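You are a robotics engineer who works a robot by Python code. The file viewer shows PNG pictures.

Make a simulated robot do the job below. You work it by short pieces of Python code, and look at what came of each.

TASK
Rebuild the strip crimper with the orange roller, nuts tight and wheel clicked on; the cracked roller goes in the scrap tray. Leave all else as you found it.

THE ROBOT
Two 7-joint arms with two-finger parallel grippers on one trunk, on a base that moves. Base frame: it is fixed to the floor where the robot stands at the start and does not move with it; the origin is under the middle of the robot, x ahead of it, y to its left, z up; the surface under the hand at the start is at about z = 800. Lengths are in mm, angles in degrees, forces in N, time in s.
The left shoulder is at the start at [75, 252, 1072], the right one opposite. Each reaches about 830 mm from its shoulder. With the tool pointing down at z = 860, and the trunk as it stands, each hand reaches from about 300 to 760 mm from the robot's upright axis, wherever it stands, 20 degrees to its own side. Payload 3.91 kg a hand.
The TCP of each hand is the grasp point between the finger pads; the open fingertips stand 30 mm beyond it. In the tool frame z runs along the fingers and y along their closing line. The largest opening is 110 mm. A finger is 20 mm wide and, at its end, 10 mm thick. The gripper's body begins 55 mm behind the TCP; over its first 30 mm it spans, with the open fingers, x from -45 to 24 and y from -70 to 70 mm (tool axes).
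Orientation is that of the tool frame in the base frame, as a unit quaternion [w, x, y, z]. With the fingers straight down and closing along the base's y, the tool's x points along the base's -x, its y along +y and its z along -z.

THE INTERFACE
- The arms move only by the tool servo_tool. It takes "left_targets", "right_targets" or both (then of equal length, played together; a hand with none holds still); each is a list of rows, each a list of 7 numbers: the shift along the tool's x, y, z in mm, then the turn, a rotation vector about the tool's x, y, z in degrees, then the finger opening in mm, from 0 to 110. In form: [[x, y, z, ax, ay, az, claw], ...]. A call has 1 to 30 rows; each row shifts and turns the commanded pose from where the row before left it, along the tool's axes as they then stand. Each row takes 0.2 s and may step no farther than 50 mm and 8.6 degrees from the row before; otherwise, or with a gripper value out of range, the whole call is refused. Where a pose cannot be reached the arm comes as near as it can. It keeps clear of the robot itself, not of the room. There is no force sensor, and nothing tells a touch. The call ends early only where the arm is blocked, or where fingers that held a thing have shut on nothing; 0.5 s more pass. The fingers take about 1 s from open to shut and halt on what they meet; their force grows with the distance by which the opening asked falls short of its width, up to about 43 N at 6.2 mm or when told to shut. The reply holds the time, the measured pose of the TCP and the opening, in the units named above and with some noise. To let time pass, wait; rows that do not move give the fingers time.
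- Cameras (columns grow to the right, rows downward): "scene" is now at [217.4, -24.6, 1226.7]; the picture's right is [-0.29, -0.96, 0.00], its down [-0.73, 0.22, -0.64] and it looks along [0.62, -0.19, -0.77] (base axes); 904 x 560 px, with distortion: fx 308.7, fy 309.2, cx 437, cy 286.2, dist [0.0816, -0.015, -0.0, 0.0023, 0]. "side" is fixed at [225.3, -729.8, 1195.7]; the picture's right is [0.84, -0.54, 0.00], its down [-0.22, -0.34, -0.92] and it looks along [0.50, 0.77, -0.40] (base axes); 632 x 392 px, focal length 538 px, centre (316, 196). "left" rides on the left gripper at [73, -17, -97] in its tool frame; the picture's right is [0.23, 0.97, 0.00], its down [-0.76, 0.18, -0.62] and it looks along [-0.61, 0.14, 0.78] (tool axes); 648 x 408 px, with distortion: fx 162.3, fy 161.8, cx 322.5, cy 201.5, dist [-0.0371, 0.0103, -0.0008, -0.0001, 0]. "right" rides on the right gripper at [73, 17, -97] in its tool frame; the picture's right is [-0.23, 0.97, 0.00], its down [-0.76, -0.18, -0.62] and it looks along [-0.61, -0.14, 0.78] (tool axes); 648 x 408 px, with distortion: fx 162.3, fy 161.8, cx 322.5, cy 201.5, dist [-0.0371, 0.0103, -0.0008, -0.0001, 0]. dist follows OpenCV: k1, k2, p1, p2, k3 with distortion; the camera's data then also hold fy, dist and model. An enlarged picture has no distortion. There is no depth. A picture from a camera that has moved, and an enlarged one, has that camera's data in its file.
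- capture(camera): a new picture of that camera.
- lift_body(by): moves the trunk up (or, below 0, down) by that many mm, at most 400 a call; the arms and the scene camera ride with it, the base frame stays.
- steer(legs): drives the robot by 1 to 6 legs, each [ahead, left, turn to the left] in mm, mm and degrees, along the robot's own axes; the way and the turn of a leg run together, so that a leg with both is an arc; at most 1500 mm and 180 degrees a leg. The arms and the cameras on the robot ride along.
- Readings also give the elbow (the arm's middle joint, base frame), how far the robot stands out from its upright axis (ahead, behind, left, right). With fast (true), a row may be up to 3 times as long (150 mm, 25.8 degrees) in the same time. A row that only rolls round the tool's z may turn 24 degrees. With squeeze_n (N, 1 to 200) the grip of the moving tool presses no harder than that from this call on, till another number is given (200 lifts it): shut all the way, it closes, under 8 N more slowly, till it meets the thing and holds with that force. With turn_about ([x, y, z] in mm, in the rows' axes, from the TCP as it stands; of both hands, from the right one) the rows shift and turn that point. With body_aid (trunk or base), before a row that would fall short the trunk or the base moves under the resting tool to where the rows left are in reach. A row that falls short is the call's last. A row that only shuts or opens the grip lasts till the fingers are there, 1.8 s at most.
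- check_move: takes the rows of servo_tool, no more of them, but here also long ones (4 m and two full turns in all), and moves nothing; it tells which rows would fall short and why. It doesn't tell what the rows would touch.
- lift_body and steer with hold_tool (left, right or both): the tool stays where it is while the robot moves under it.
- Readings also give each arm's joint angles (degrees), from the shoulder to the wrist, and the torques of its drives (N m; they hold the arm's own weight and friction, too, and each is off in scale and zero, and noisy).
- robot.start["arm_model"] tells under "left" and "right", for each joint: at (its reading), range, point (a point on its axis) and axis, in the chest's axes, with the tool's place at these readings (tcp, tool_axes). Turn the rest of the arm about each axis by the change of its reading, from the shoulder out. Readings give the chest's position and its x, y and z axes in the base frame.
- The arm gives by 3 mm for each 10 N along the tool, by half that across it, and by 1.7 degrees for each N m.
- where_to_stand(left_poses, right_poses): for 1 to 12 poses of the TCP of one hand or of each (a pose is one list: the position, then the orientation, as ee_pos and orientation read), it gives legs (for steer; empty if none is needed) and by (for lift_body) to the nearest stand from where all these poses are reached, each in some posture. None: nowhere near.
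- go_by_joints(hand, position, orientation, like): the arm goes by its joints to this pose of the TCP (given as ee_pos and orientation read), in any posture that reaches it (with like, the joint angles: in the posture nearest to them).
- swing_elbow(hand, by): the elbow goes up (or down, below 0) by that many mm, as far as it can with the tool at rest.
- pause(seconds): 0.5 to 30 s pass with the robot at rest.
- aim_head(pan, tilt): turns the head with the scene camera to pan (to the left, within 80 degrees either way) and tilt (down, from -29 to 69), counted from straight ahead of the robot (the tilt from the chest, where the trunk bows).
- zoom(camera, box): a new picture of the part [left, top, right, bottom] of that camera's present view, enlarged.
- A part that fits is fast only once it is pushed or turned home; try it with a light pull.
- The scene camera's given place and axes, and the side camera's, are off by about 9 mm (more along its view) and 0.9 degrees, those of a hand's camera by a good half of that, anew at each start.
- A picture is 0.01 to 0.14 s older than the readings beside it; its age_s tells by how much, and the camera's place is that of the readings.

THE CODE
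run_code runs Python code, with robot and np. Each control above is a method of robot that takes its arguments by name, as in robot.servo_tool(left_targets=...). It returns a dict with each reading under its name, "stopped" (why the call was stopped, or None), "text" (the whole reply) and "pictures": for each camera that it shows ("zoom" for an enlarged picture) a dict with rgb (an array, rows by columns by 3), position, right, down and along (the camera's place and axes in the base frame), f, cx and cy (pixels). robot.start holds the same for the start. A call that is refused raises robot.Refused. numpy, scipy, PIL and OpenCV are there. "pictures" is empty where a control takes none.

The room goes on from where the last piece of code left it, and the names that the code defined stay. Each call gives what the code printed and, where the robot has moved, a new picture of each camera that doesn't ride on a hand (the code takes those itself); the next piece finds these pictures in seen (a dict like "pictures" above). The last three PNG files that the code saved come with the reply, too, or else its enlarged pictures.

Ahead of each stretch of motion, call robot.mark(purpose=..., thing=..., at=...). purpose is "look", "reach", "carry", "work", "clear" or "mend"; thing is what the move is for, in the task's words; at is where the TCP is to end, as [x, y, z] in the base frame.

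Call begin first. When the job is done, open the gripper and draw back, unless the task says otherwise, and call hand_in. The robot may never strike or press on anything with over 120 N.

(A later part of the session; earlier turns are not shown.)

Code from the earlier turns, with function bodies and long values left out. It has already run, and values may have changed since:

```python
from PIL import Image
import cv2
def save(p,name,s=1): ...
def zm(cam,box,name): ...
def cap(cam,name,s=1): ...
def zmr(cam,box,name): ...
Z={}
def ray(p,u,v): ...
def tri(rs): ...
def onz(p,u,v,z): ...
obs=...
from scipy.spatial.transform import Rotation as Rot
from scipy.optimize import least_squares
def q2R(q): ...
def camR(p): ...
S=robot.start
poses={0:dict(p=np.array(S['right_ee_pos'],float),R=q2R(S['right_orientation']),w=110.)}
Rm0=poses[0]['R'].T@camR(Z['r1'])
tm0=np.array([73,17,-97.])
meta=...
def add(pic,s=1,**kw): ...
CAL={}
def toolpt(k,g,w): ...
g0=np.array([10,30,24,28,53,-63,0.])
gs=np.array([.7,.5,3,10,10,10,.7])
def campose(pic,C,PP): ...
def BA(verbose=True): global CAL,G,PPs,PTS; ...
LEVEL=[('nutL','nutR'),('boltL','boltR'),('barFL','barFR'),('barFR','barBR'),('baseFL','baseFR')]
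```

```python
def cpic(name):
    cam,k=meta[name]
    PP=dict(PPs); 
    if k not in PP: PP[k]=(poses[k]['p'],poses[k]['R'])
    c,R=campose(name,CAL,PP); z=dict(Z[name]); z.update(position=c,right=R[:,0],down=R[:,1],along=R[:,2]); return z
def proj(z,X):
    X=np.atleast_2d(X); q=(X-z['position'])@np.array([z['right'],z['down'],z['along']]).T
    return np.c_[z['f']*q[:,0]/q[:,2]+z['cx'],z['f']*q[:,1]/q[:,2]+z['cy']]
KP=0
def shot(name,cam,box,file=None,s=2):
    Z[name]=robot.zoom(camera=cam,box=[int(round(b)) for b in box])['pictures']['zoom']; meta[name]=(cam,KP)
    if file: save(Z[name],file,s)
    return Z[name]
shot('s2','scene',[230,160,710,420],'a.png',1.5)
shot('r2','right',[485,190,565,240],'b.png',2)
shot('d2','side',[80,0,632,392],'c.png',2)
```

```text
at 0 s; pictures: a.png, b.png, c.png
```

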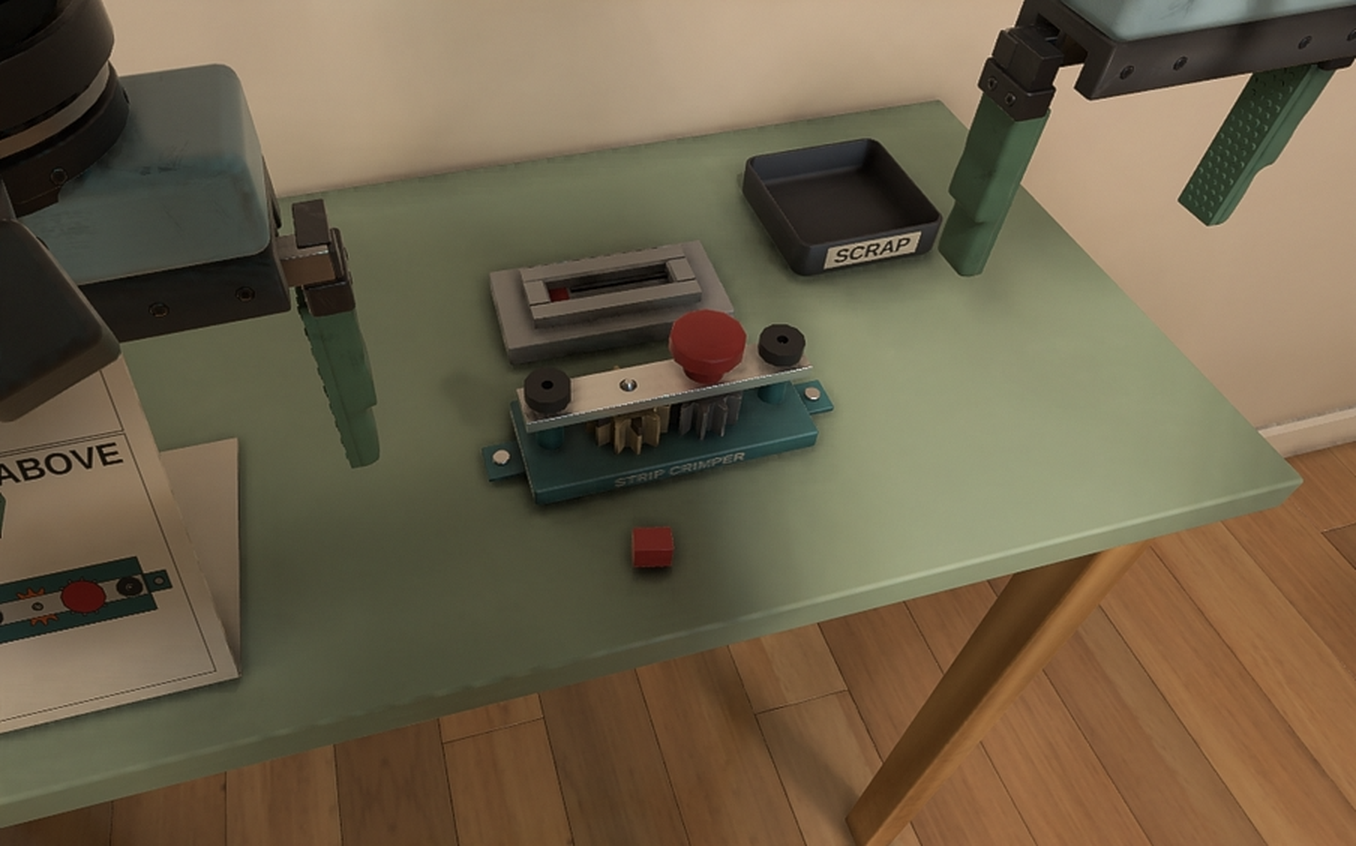

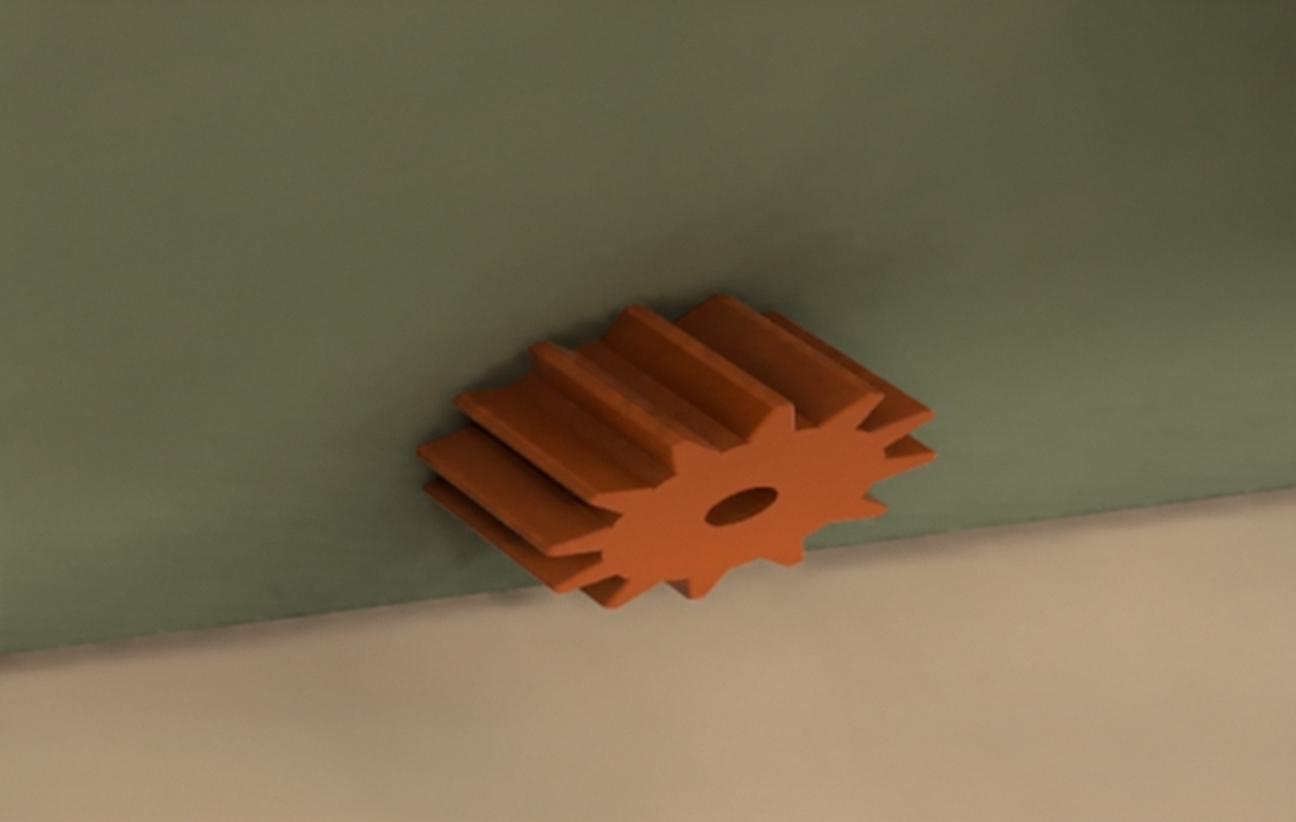

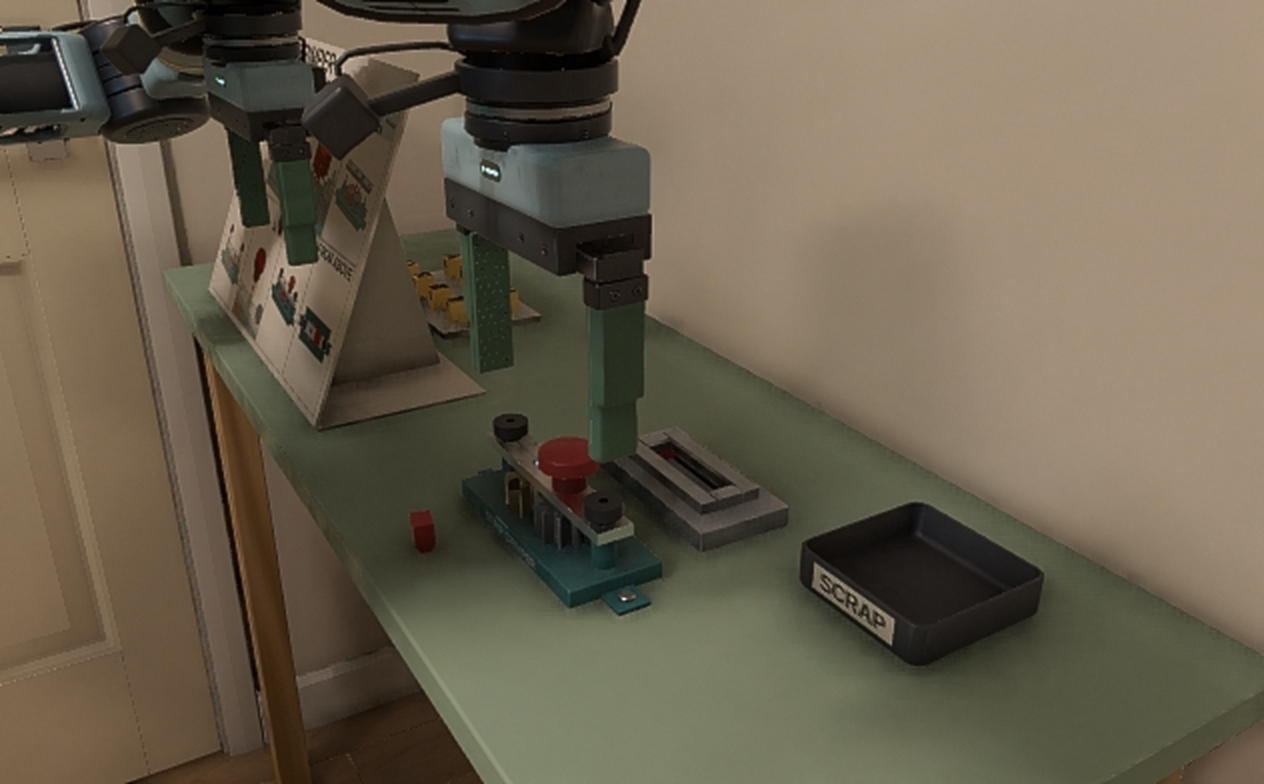

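```python
def P(name,u,v,z,s=1): return onz(cpic(name),(u+.5)/s-.5,(v+.5)/s-.5,z)
def T2(*a): return tri([ray(cpic(n),(u+.5)/s-.5,(v+.5)/s-.5) for n,u,v,s in a])
print('board foot',T2(('s2',240,677,1.5),('d2',319,428,2)),T2(('s2',238,438,1.5),('d2',485,392,2)))
print('base bottom FR',T2(('s1',801,383,1),('d1',655,729,2)))
print('bar bottom FR',T2(('s1',791,222,1),('d1',751,509,2)))
for n,uv in dict(cornerBR=(938,100),cornerFR=(1300,480),front=(300,722),back=(285,198),red=(652,560)).items(): print(n,P('s2',*uv,801,1.5))
for uv in [(745,157),(875,139),(942,220),(803,246)]: print('tray rim',P('s2',*uv,826,1.5))
print('tray',T2(('s2',803,246,1.5),('d2',803,545,2)),T2(('s2',875,139,1.5),('d2',1043,573,2)))
print('grey',T2(('s2',700,240,1.5),('d2',788,507,2)),P('s2',508,348,815,1.5),P('s2',490,271,815,1.5))
print('orange',P('r2',741,506,824,2),P('r2',630,305,801,2),P('r2',788,405,824,2),P('r2',0,655,801,2),P('r2',1290,487,801,2))
# board top corner: in the plane of its right side
a=T2(('s2',240,677,1.5),('d2',319,428,2))[0]; b=T2(('s2',238,438,1.5),('d2',485,392,2))[0]
n=np.cross(b-a,[0,0,1]); o,d=ray(cpic('d2'),418/2,72/2); print('board top',o+d*((a-o)@n)/(d@n))
from PIL import ImageDraw
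def circ(c,r,n=48,ph=0): 
    t=np.radians(ph)+np.linspace(0,2*np.pi,n+1); return np.array(c)+np.c_[r*np.cos(t),r*np.sin(t),0*t]
def over(name,lines,file,s=2,gain=1.5):
    z=cpic(name); im=Image.fromarray((255*(z['rgb']/255.)**(1/gain)).astype(np.uint8)); im=im.resize((int(im.width*s),int(im.height*s)),Image.LANCZOS); D=ImageDraw.Draw(im)
    for L in lines:
        uv=(proj(z,L)+.5)*s-.5
        if len(uv)==1: D.ellipse([uv[0,0]-2,uv[0,1]-2,uv[0,0]+2,uv[0,1]+2],fill=(0,255,255))
        else: D.line([tuple(x) for x in uv],fill=(0,255,255),width=1)
    im.save(file)
def at(p,z): return np.array([p[0],p[1],z],float)
nL,nR=PTS['nutL'],PTS['nutR']; W=nL+nR-PTS['pin']; print(W)
L=[circ(at(n,z),12.5) for n in(nL,nR) for z in(860.9,851.5)]+[circ(at(W,873),20),circ(at(W,866),20),circ(at(W,850),11.5)]
over('s1',L,'a.png',1.6); over('d1',L,'b.png'); over('l1',L,'c.png')
```

```text
board foot (array([444.29,  84.7 , 805.98]), [1.4, 1.4]) (array([593.31,  79.39, 806.12]), [0.1, 0.1])
base bottom FR (array([ 497.45, -242.46,  802.38]), [0.7, 0.7])
bar bottom FR (array([ 518.59, -241.94,  840.76]), [0.1, 0.1])
cornerBR [ 814.97 -510.24  801.  ]
cornerFR [ 397.6  -499.32  801.  ]
front [414.72  59.93 801.  ]
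back [827.48  37.24 801.  ]
red [ 451.42 -126.29  801.  ]
tray rim [ 748.05 -299.87  826.  ]
tray rim [ 742.83 -405.24  826.  ]
tray rim [ 639.82 -402.57  826.  ]
tray rim [ 640.72 -297.25  826.  ]
tray (array([ 637.14, -294.9 ,  829.36]), [0.0, 0.0]) (array([ 734.95, -399.48,  831.92]), [0.0, 0.0])
grey (array([ 674.88, -236.97,  817.54]), [0.4, 0.4]) [612.69 -86.18 815.  ] [686.8 -90.9 815. ]
orange [784.34 155.29 824.  ] [759.82 148.74 801.  ] [760.42 150.1  824.  ] [830.02  82.72 801.  ] [834.43 279.06 801.  ]
board top [ 554.49   80.78 1082.61]
[ 532.58 -181.91  871.22]
at 0 s; pictures: a.png, b.png, c.png
```

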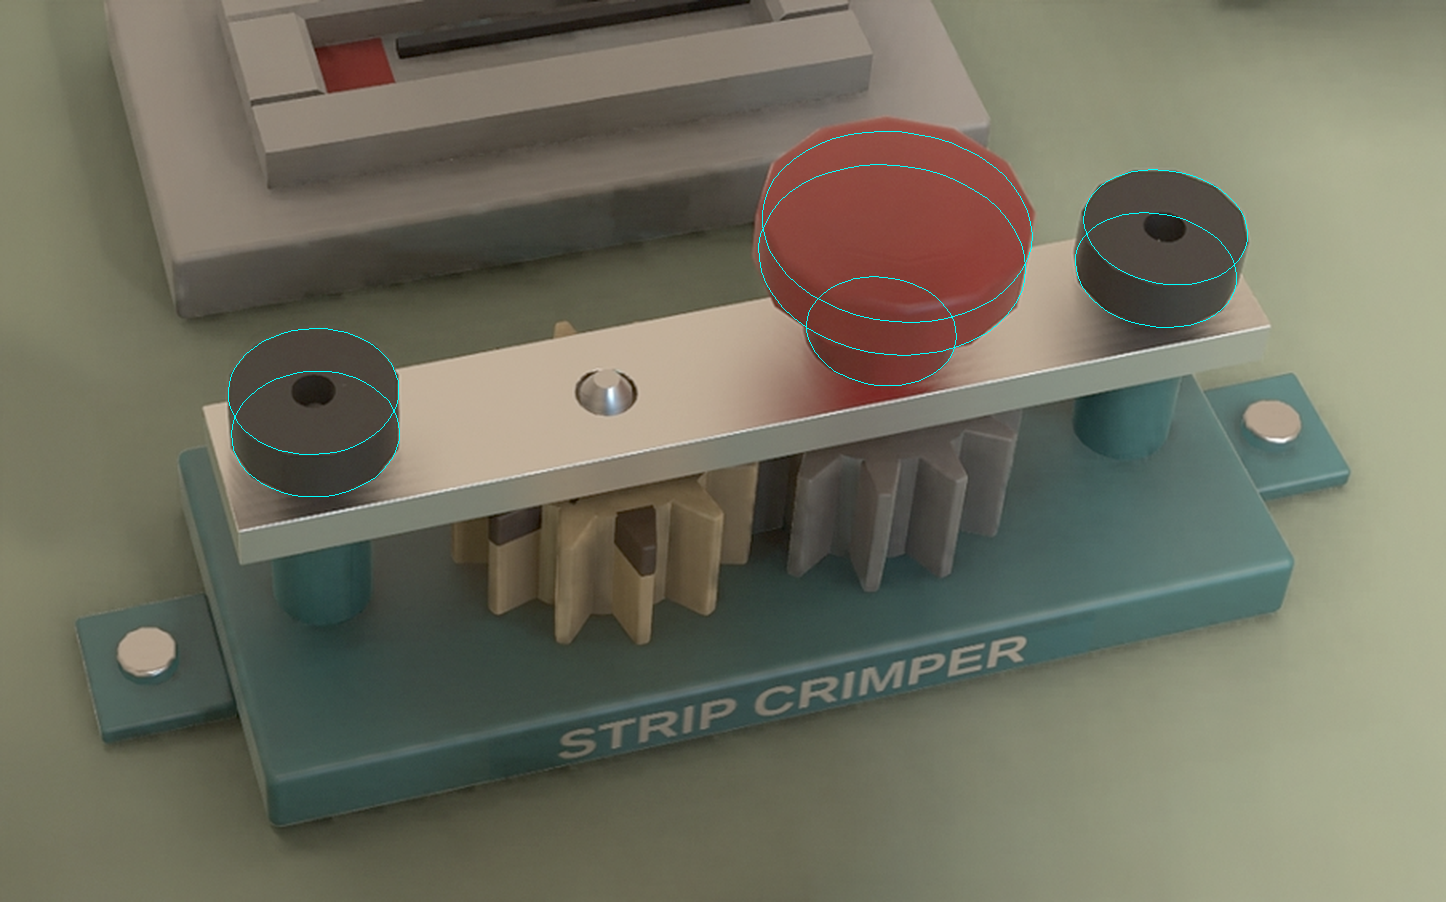

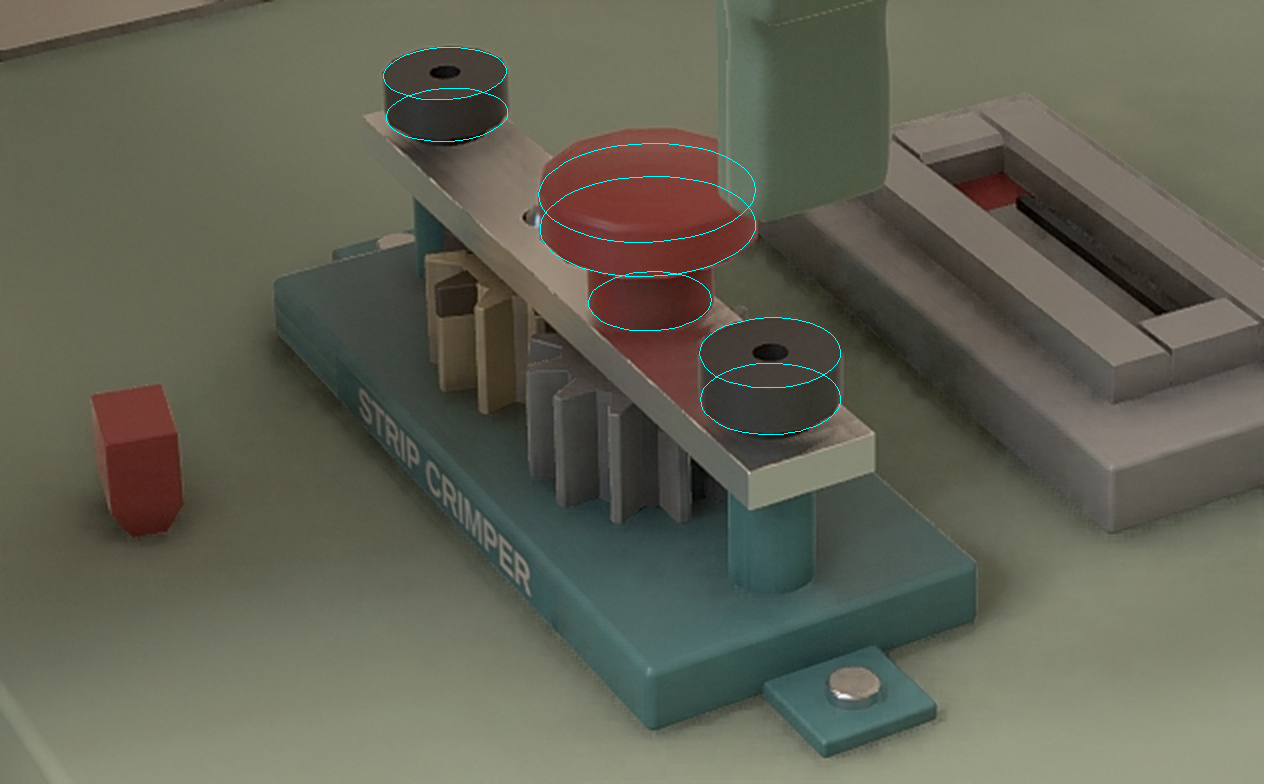

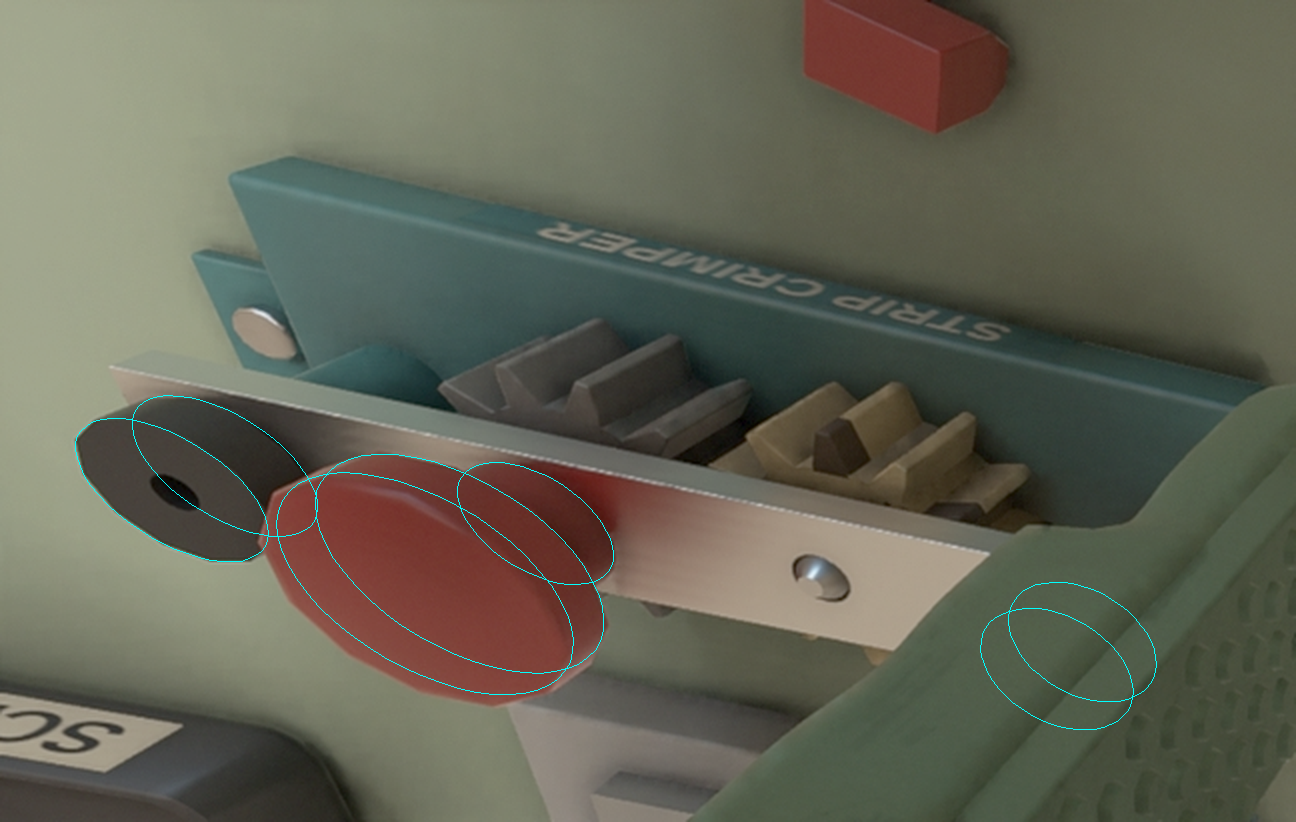

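```python
sc=robot.start['pictures']['scene']
print('skirting floor',onz(sc,700,298,0),onz(sc,797,277,0),onz(sc,890,338,0))
print('skirting top',onz(sc,700,286,80),onz(sc,805,263,80))
lc=robot.capture(camera='left')['pictures']['left']; rc=robot.capture(camera='right')['pictures']['right']
print('left wall floor',onz(lc,860/2,215/2,0),onz(lc,980/2,10/2,0),'table FL',onz(lc,1125/2,374/2,802),'thing',onz(lc,705/2,20/2,0),onz(lc,705/2,20/2,150))
print('letter tray',onz(rc,1145/2,388/2,808),onz(rc,1237/2,294/2,808),'block',onz(rc,1200/2,372/2,815),'orange',onz(rc,1058/2,440/2,824))
print('leg',onz(sc,532,437,0),'bin',onz(sc,815,410,0),'brown leg',onz(rc,205/2,68/2,0))
def Rtool(yaw,tilt=0):
    # yaw about base z (0: tool x along -x); tilt>0 leans the fingers toward tool -x
    return Rot.from_euler('z',yaw,degrees=True).as_matrix()@Rot.from_euler('y',-tilt,degrees=True).as_matrix()@np.diag([-1.,1,-1])
def R2q(R): x=Rot.from_matrix(R).as_quat(); return [x[3],x[0],x[1],x[2]]
def row(p0,R0,p1,R1,w): return [float(v) for v in list(R0.T@(p1-p0))+list(np.degrees(Rot.from_matrix(R0.T@R1).as_rotvec()))+[w]]
print(Rtool(0,25))
def tost(p,R,st):
    Q=Rot.from_euler('z',-st[2],degrees=True).as_matrix(); return Q@(np.array(p,float)-[st[0],st[1],0]),Q@R
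def chk(seq,st=(0,0,0),start=None):
    p0,R0=start if start else (poses[0]['p'],poses[0]['R']); rows=[]
    for p,R in seq:
        p,R=tost(p,R,st); rows.append(row(p0,R0,p,R,60)); p0,R0=p,R
    return robot.check_move(right_targets=rows)
st=(24,-19,30)
print(chk([([532,-182,900],Rtool(30))]+[([532,-227,880],Rtool(a)) for a in range(30,300,20)],st))
print(chk([([532,-182,900],Rtool(30))]+[([532,-227,880],Rtool(a)) for a in range(30,-240,-20)],st))
print(chk([([690,-350,860],Rtool(30)),([700,0,900],Rtool(10,25)),([771,153,836],Rtool(10,25))],st))
print(robot.where_to_stand(right_poses=[[771,153,836]+R2q(Rtool(10,25)),[532,-227,880]+R2q(Rtool(0)),[690,-350,850]+R2q(Rtool(0))]))
```

```text
skirting floor [  768.99 -1504.       0.  ] [  749.12 -2029.47     0.  ] [  389.78 -2042.84     0.  ]
skirting top [  789.54 -1462.68    80.  ] [  771.82 -2015.71    80.  ]
left wall floor [356.3  706.84   0.  ] [-53.62 714.54   0.  ] table FL [422.7  613.41 802.  ] thing [ 94.69 121.75   0.  ] [130.11 110.89 150.  ]
letter tray [718.22 217.2  808.  ] [607.64 210.31 808.  ] block [697.26 241.31 815.  ] orange [772.   145.65 824.  ]
leg [ 423.36 -444.5     0.  ] bin [  244.63 -1465.4      0.  ] brown leg [   -7.08 -1288.67     0.  ]
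[[-0.91  0.    0.42]
 [ 0.    1.    0.  ]
 [-0.42  0.   -0.91]]
{'stopped': None, 'text': 'right hand would fall short: row 13, 14, 15 (row 13: joint 7 at its end (1 is at the shoulder); short by 0.0 mm and 13.0 degrees; another posture of the arm reaches the last pose; with body_aid the robot looks for a place from which the rows are in reach)', 'right hand would fall short': 'row 13, 14, 15 (row 13: joint 7 at its end (1 is at the shoulder); short by 0.0 mm and 13.0 degrees; another posture of the arm reaches the last pose; with body_aid the robot looks for a place from which the rows are in reach)', 'pictures': {}}
{'stopped': None, 'text': 'right hand would fall short: row 11, 12, 13, 14, 15 (row 11: joint 2, 7 at its end (1 is at the shoulder); short by 2.0 mm and 17.0 degrees; another posture of the arm reaches the last pose; with body_aid the robot looks for a place from which the rows are in reach)', 'right hand would fall short': 'row 11, 12, 13, 14, 15 (row 11: joint 2, 7 at its end (1 is at the shoulder); short by 2.0 mm and 17.0 degrees; another posture of the arm reaches the last pose; with body_aid the robot looks for a place from which the rows are in reach)', 'pictures': {}}
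{'stopped': None, 'text': 'right hand would fall short: row 3 (row 3: joint 2 at its end (1 is at the shoulder); short by 53.0 mm and 0.0 degrees; another posture of the arm reaches the last pose; with body_aid the robot looks for a place from which the rows are in reach)', 'right hand would fall short': 'row 3 (row 3: joint 2 at its end (1 is at the shoulder); short by 53.0 mm and 0.0 degrees; another posture of the arm reaches the last pose; with body_aid the robot looks for a place from which the rows are in reach)', 'pictures': {}}
{'stopped': None, 'text': 'legs: [[150.0, 150.0, 0.0]]\nby: -100.0', 'legs': [[150.0, 150.0, 0.0]], 'by': -100.0, 'pictures': {}}
at 0 s; pictures: scene, side
```

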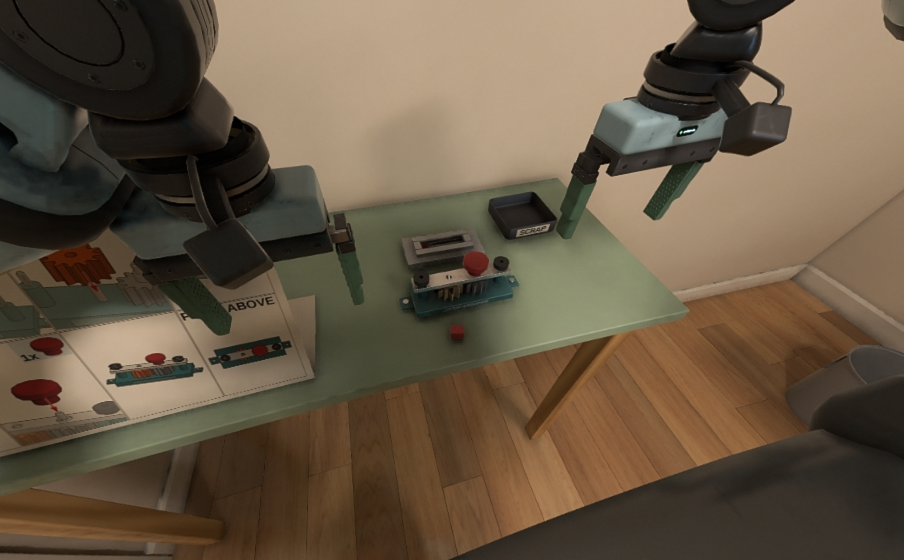

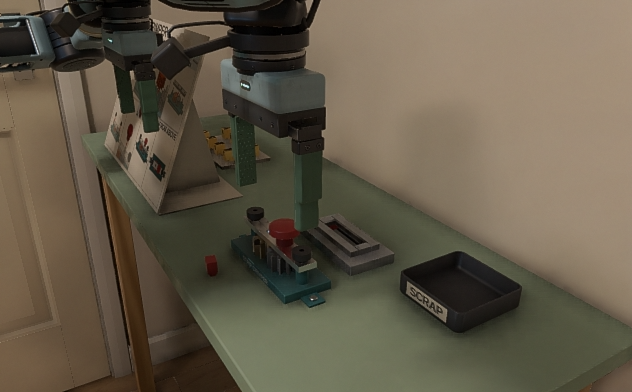

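```python
AM=robot.start['arm_model']['right']
A_at=np.array(AM['at']);A_p=np.array(AM['point']);A_ax=np.array(AM['axis']);A_rg=np.array(AM['range'])
A_R=np.array(AM['tool_axes']).T
def fk(q,chest):
    R=np.eye(3);t=np.zeros(3);pts=[]
    for i in range(7):
        pts.append(R@A_p[i]+t)
        Ri=Rot.from_rotvec(A_ax[i]/np.linalg.norm(A_ax[i])*np.radians(q[i]-A_at[i])).as_matrix()
        t=t+R@(A_p[i]-Ri@A_p[i]);R=R@Ri
    cp,cR=chest
    return cp+cR@(R@np.array(AM['tcp'])+t),cR@R@A_R,np.array(pts)@cR.T+cp
ch0=(np.array(S['chest position']),np.array(S['chest axes']).T)
def chest_at(st):
    Q=Rot.from_euler('z',st[2],degrees=True).as_matrix(); return (Q@ch0[0]+[st[0],st[1],0],Q@ch0[1])
print(fk(A_at,ch0))
def ik(p,R,q0,chest):
    def f(q):
        a,b,_=fk(q,chest); return np.r_[a-p,200*Rot.from_matrix(b@R.T).as_rotvec(),.02*(q-q0)]
    s=least_squares(f,np.clip(q0,A_rg[:,0]+.1,A_rg[:,1]-.1),bounds=(A_rg[:,0],A_rg[:,1])); return s.x,np.linalg.norm(s.fun[:6])
def sim(seq,chest,q0,n=6):
    p0,R0,_=fk(q0,chest);q=np.array(q0,float)
    for p,R in seq:
        p=np.array(p,float);rv=Rot.from_matrix(R@R0.T).as_rotvec()
        for t in np.linspace(0,1,n+1)[1:]:
            q,e=ik(p0+(p-p0)*t,Rot.from_rotvec(rv*t).as_matrix()@R0,q,chest)
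        J=fk(q,chest)[2]
        print(p,q.round(0),round(e,1),'elbow',J[3].round(0),'wrist',J[5].round(0));p0,R0=p,R
    return q
for st in [(0,-80,45),(-10,-90,50),(10,-110,50),(0,-120,55)]:
    print(st,fk(A_at,chest_at(st))[0],fk(A_at,chest_at(st))[2][1])
    seq=[([532,-182,900],Rtool(90)),([532,-227,880],Rtool(90)),([535,-93,880],Rtool(90)),([540,-330,835],Rtool(90)),([690,-350,860],Rtool(60)),([720,0,900],Rtool(10,25)),([771,153,836],Rtool(10,25))]
    sim(seq,chest_at(st),A_at)
    print(chk(seq,st)['text'])
print('wedge',P('d2',439,361,807,2),T2(('d2',541,316,2),('d2',541,316.01,2)) if 0 else '',P('d2',541,316,808,2),P('d2',440,333,808,2))
```

```text
(array([ 452.6 , -310.  , 1005.97]), array([[-1., -0.,  0.],
       [-0.,  1.,  0.],
       [-0.,  0., -1.]]), array([[  75.23, -182.  , 1071.81],
       [  75.23, -252.  , 1071.81],
       [ 107.9 , -327.6 , 1128.26],
       [ 211.74, -492.8 , 1259.04],
       [ 302.46, -445.4 , 1249.19],
       [ 452.4 , -310.1 , 1195.91],
       [ 452.46, -310.  , 1140.9 ]]))
(0, -80, 45) [ 539.24   20.83 1005.97] [ 231.39 -205.   1071.81]
[ 532. -182.  900.] [   7.   67.   42.  135.   85. -115.  -14.] 0.0 elbow [ 435. -446.  963.] wrist [ 532. -182. 1090.]
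[ 532. -227.  880.] [  -6.   60.   54.  135.   81. -115.  -24.] 0.0 elbow [ 389. -470.  944.] wrist [ 532. -227. 1070.]
[535. -93. 880.] [ -7.  97.  35. 130.  92. -84.  -1.] 0.0 elbow [ 502. -398. 1101.] wrist [ 535.  -93. 1070.]
[ 540. -330.  835.] [ -22.   46.   67.  128.   73. -108.  -49.] 0.0 elbow [ 300. -504.  938.] wrist [ 540. -330. 1025.]
[ 690. -350.  860.] [ -13.   68.   59.   94.   75. -103.  -31.] 0.0 elbow [ 413. -473.  989.] wrist [ 690. -350. 1050.]
[720.   0. 900.] [-25. 117.  47. 101.  77. -66.  75.] 0.0 elbow [ 543. -297. 1148.] wrist [ 641.  -14. 1072.]
[771. 153. 836.] [-48. 146.  54.  63.  88. -57.  68.] 0.0 elbow [ 552. -117. 1109.] wrist [ 692.  139. 1008.]
every row is in reach
(-10, -90, 50) [ 518.4    57.45 1005.97] [ 231.4  -194.35 1071.81]
[ 532. -182.  900.] [  -6.   64.   57.  135.   85. -115.  -16.] 0.0 elbow [ 426. -443.  962.] wrist [ 532. -182. 1090.]
[ 532. -227.  880.] [ -14.   55.   64.  135.   81. -115.  -26.] 0.0 elbow [ 380. -465.  945.] wrist [ 532. -227. 1070.]
[535. -93. 880.] [-11.  86.  44. 131.  89. -93.  -2.] 0.0 elbow [ 495. -399. 1054.] wrist [ 535.  -93. 1070.]
[ 540. -330.  835.] [ -27.   41.   72.  127.   73. -107.  -51.] 0.0 elbow [ 293. -496.  942.] wrist [ 540. -330. 1025.]
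[ 690. -350.  860.] [ -19.   63.   68.   93.   73. -104.  -33.] 0.0 elbow [ 410. -462.  982.] wrist [ 690. -350. 1050.]
[720.   0. 900.] [-24. 109.  48. 103.  74. -70.  73.] 0.0 elbow [ 543. -301. 1127.] wrist [ 641.  -14. 1072.]
[771. 153. 836.] [-47. 139.  54.  65.  86. -58.  69.] 0.0 elbow [ 555. -119. 1108.] wrist [ 692.  139. 1008.]
every row is in reach
(10, -110, 50) [ 538.4    37.45 1005.97] [ 251.4  -214.35 1071.81]
[ 532. -182.  900.] [ 59. 122. -42. 139. 103. -63. -13.] 0.0 elbow [ 440. -444. 1224.] wrist [ 532. -182. 1090.]
[ 532. -227.  880.] [ 63. 128. -55. 139. 101. -56. -21.] 0.0 elbow [ 411. -455. 1239.] wrist [ 532. -227. 1070.]
[535. -93. 880.] [ 54.  88. -22. 134.  89. -92.   4.] 0.0 elbow [ 528. -402. 1062.] wrist [ 535.  -93. 1070.]
[ 540. -330.  835.] [ 69. 133. -80. 132.  98. -45. -41.] 0.0 elbow [ 373. -476. 1240.] wrist [ 540. -330. 1025.]
[ 690. -350.  860.] [ 66. 119. -67. 100. 112. -60. -30.] 0.0 elbow [ 440. -462. 1192.] wrist [ 690. -350. 1050.]
[720.   0. 900.] [ 82.  65. -39. 105.  54. -97.  66.] 0.0 elbow [ 563. -301.  990.] wrist [ 641.  -14. 1072.]
[771. 153. 836.] [ 95.  37. -50.  67.  40. -88.  57.] 0.0 elbow [ 557. -135.  963.] wrist [ 692.  139. 1008.]
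every row is in reach
(0, -120, 55) [ 513.54   72.94 1005.97] [ 249.58 -202.92 1071.81]
[ 532. -182.  900.] [ -13.   60.   63.  139.   87. -115.  -12.] 0.0 elbow [ 446. -450.  962.] wrist [ 532. -182. 1090.]
[ 532. -227.  880.] [ -19.   51.   69.  139.   82. -115.  -23.] 0.0 elbow [ 397. -474.  944.] wrist [ 532. -227. 1070.]
[535. -93. 880.] [-15.  81.  50. 134.  88. -96.   2.] 0.0 elbow [ 518. -400. 1038.] wrist [ 535.  -93. 1070.]
[ 540. -330.  835.] [ -31.   36.   76.  131.   74. -106.  -48.] 0.0 elbow [ 301. -509.  947.] wrist [ 540. -330. 1025.]
[ 690. -350.  860.] [ -24.   57.   74.   98.   73. -106.  -30.] 0.0 elbow [ 418. -475.  975.] wrist [ 690. -350. 1050.]
[720.   0. 900.] [-24. 103.  50. 106.  71. -75.  76.] 0.0 elbow [ 564. -310. 1111.] wrist [ 641.  -14. 1072.]
[771. 153. 836.] [-46. 134.  55.  69.  83. -59.  73.] 0.0 elbow [ 573. -128. 1108.] wrist [ 692.  139. 1008.]
every row is in reach
wedge [587.03 166.94 807.  ]  [726.62 223.69 808.  ] [616.86 233.69 808.  ]
at 0 s; pictures: scene, side
```

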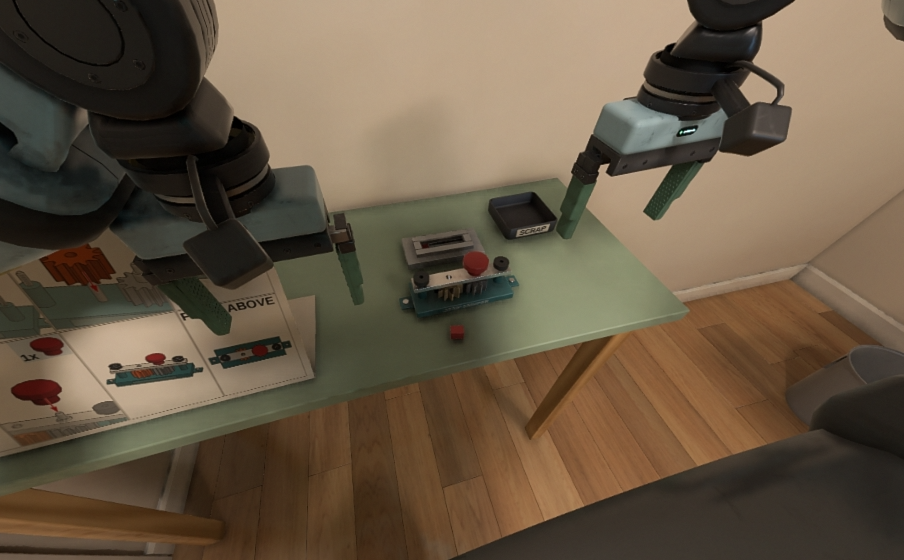

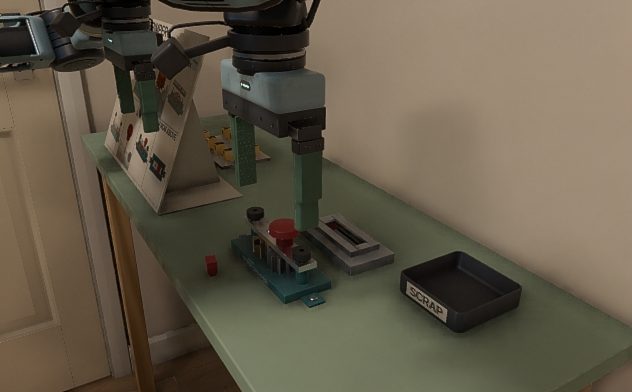

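```python
for uv in [(887,117),(957,128),(1011,165),(1035,215),(820,130),(773,167)]:
    d=P('s1',*uv,874.5,1.6)-W; print(round(np.degrees(np.arctan2(d[1],d[0])),1),round(np.hypot(*d[:2]),1),end='; ')
print()
cmd=dict(p=np.array([452.6,-310.,1006.]),R=Rtool(0),w=110.)
LOG=[]
def yaw_of(R): return np.degrees(np.arctan2(-R[0,1],R[1,1]))
def note(r,quiet=False):
    global KP,last
    last=r; KP=max(poses)+1
    p=np.array(r['right_ee_pos'],float);R=q2R(r['right_orientation'])
    poses[KP]=dict(p=p,R=R,w=r['right_gripper_width']); LOG.append((dict(cmd),{k:v for k,v in r.items() if k!='pictures'}))
    if not quiet: print('t',r['time_s'],'stop',r['stopped'],'| p',p,'err',p-cmd['p'],'rot err',np.degrees(Rot.from_matrix(R@cmd['R'].T).as_rotvec()),'w',r['right_gripper_width'],'\n   q',r['right_joint angles'],'tau',r['right_joint torques'],'elbow',r['right_elbow'])
def play(seq,**kw):
    for i in range(0,len(seq),30):
        rows=[];p0,R0=cmd['p'],cmd['R']
        for p,R,w in seq[i:i+30]:
            rw=row(p0,R0,np.array(p,float),R,w); rows.append([0.0 if abs(v)<1e-6 else v for v in rw]);p0,R0=np.array(p,float),R
        r=robot.servo_tool(right_targets=rows,**kw); cmd.update(p=p0,R=R0,w=w); note(r)
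        if r['stopped']: print(r['text']); raise RuntimeError('stopped')
    return r
def path(pts,yaw=None,tilt=0,w=None,v=40,vend=12,vstart=15,rad=25,rs=(0,1),ws=(0,1),om=8.3):
    """rounded polyline from the commanded pose; yaw, tilt and opening change on the way"""
    P0=[cmd['p']]+[np.array(p,float) for p in pts]; D=[P0[0]]
    for a,b,c in zip(P0,P0[1:],P0[2:]):
        r1=min(rad,np.linalg.norm(b-a)*.5);r2=min(rad,np.linalg.norm(c-b)*.5)
        A=b+(a-b)/np.linalg.norm(a-b)*r1;C=b+(c-b)/np.linalg.norm(c-b)*r2
        D+=[(1-t)**2*A+2*t*(1-t)*b+t*t*C for t in np.linspace(0,1,12)]
    D=np.array(D+[P0[-1]]); s=np.r_[0,np.cumsum(np.linalg.norm(np.diff(D,axis=0),axis=1))]; L=s[-1]
    y0,t0=cmd.get('yaw',0),cmd.get('tilt',0); yaw=y0 if yaw is None else yaw; w0=cmd['w']; w=w0 if w is None else w
    u=np.linspace(0,1,801); fr=np.clip((u-rs[0])/(rs[1]-rs[0]),0,1); ang=np.hypot(yaw-y0,tilt-t0)
    vv=np.minimum(v,np.minimum(np.sqrt(vstart**2+30*u*L),np.sqrt(vend**2+20*(1-u)*L)))
    dt=np.maximum(np.diff(u)*L/vv[1:],np.diff(fr)*ang/om); T=np.r_[0,np.cumsum(dt)]; n=max(1,int(np.ceil(T[-1]))); seq=[]
    for uu in np.interp(np.linspace(0,T[-1],n+1)[1:],T,u):
        f=np.clip((uu-rs[0])/(rs[1]-rs[0]),0,1); g=np.clip((uu-ws[0])/(ws[1]-ws[0]),0,1)
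        seq.append((np.array([np.interp(uu*L,s,D[:,i]) for i in range(3)]),Rtool(y0+(yaw-y0)*f,t0+(tilt-t0)*f),w0+(w-w0)*g))
    return seq,yaw,tilt
def go(pts,kw={},**k):
    seq,yaw,tilt=path(pts,**k); r=play(seq,**kw); cmd.update(yaw=yaw,tilt=tilt); return r
def grip(w,**kw): return play([(cmd['p'],cmd['R'],w)],**kw)
def mark(purpose,thing,p): robot.mark(purpose=purpose,thing=thing,at=[float(v) for v in p])
def look(name,cam,X,half,file=None,s=2):
    """zoom round the base point(s) X"""
    p=robot.capture(camera=cam)['pictures'][cam]; Z['_t']=p; meta['_t']=(cam,KP); z=cpic('_t')
    q=(np.atleast_2d(X)-z['position'])@np.array([z['right'],z['down'],z['along']]).T
    K=np.array([[p['f'],0,p['cx']],[0,p.get('fy',p['f']),p['cy']],[0,0,1]],float)
    uv=cv2.projectPoints(q.astype(float),np.zeros(3),np.zeros(3),K,np.array(p.get('dist',np.zeros(5)),float))[0][:,0].mean(0)
    H,Wd=p['rgb'].shape[:2]; hh=half*H/Wd
    u=np.clip(uv[0],half,Wd-half);v=np.clip(uv[1],hh,H-hh)
    shot(name,cam,[u-half,v-hh,u+half,v+hh])
    if file: over(name,[],file,s)
mark('reach','wheel',at(W,891))
go([at(W,945)],yaw=-30,w=62)
look('r3','right',[533,-160,850],160,'a.png'); look('s3','scene',[533,-160,870],75,'b.png',1.5); look('d3','side',[640,-20,850],130,'c.png')
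```

```text
-16.8 21.6; -45.3 22.0; -74.5 21.2; -104.9 20.4; 12.4 21.3; 43.0 20.8; 
t 1.8 stop None | p [ 534.  -183.5  946.1] err [ 1.42 -1.59  1.1 ] rot err [-0.03 -0.11 -0.02] w 62.4 
   q [-29.0, 146.8, 60.2, 97.3, 113.1, -75.3, 84.8] tau [16.76, 0.57, 6.31, -3.83, -0.06, 0.06, 0.07] elbow [337.6, -411.9, 1202.9]
at 2 s; pictures: scene, side, a.png, b.png, c.png
```

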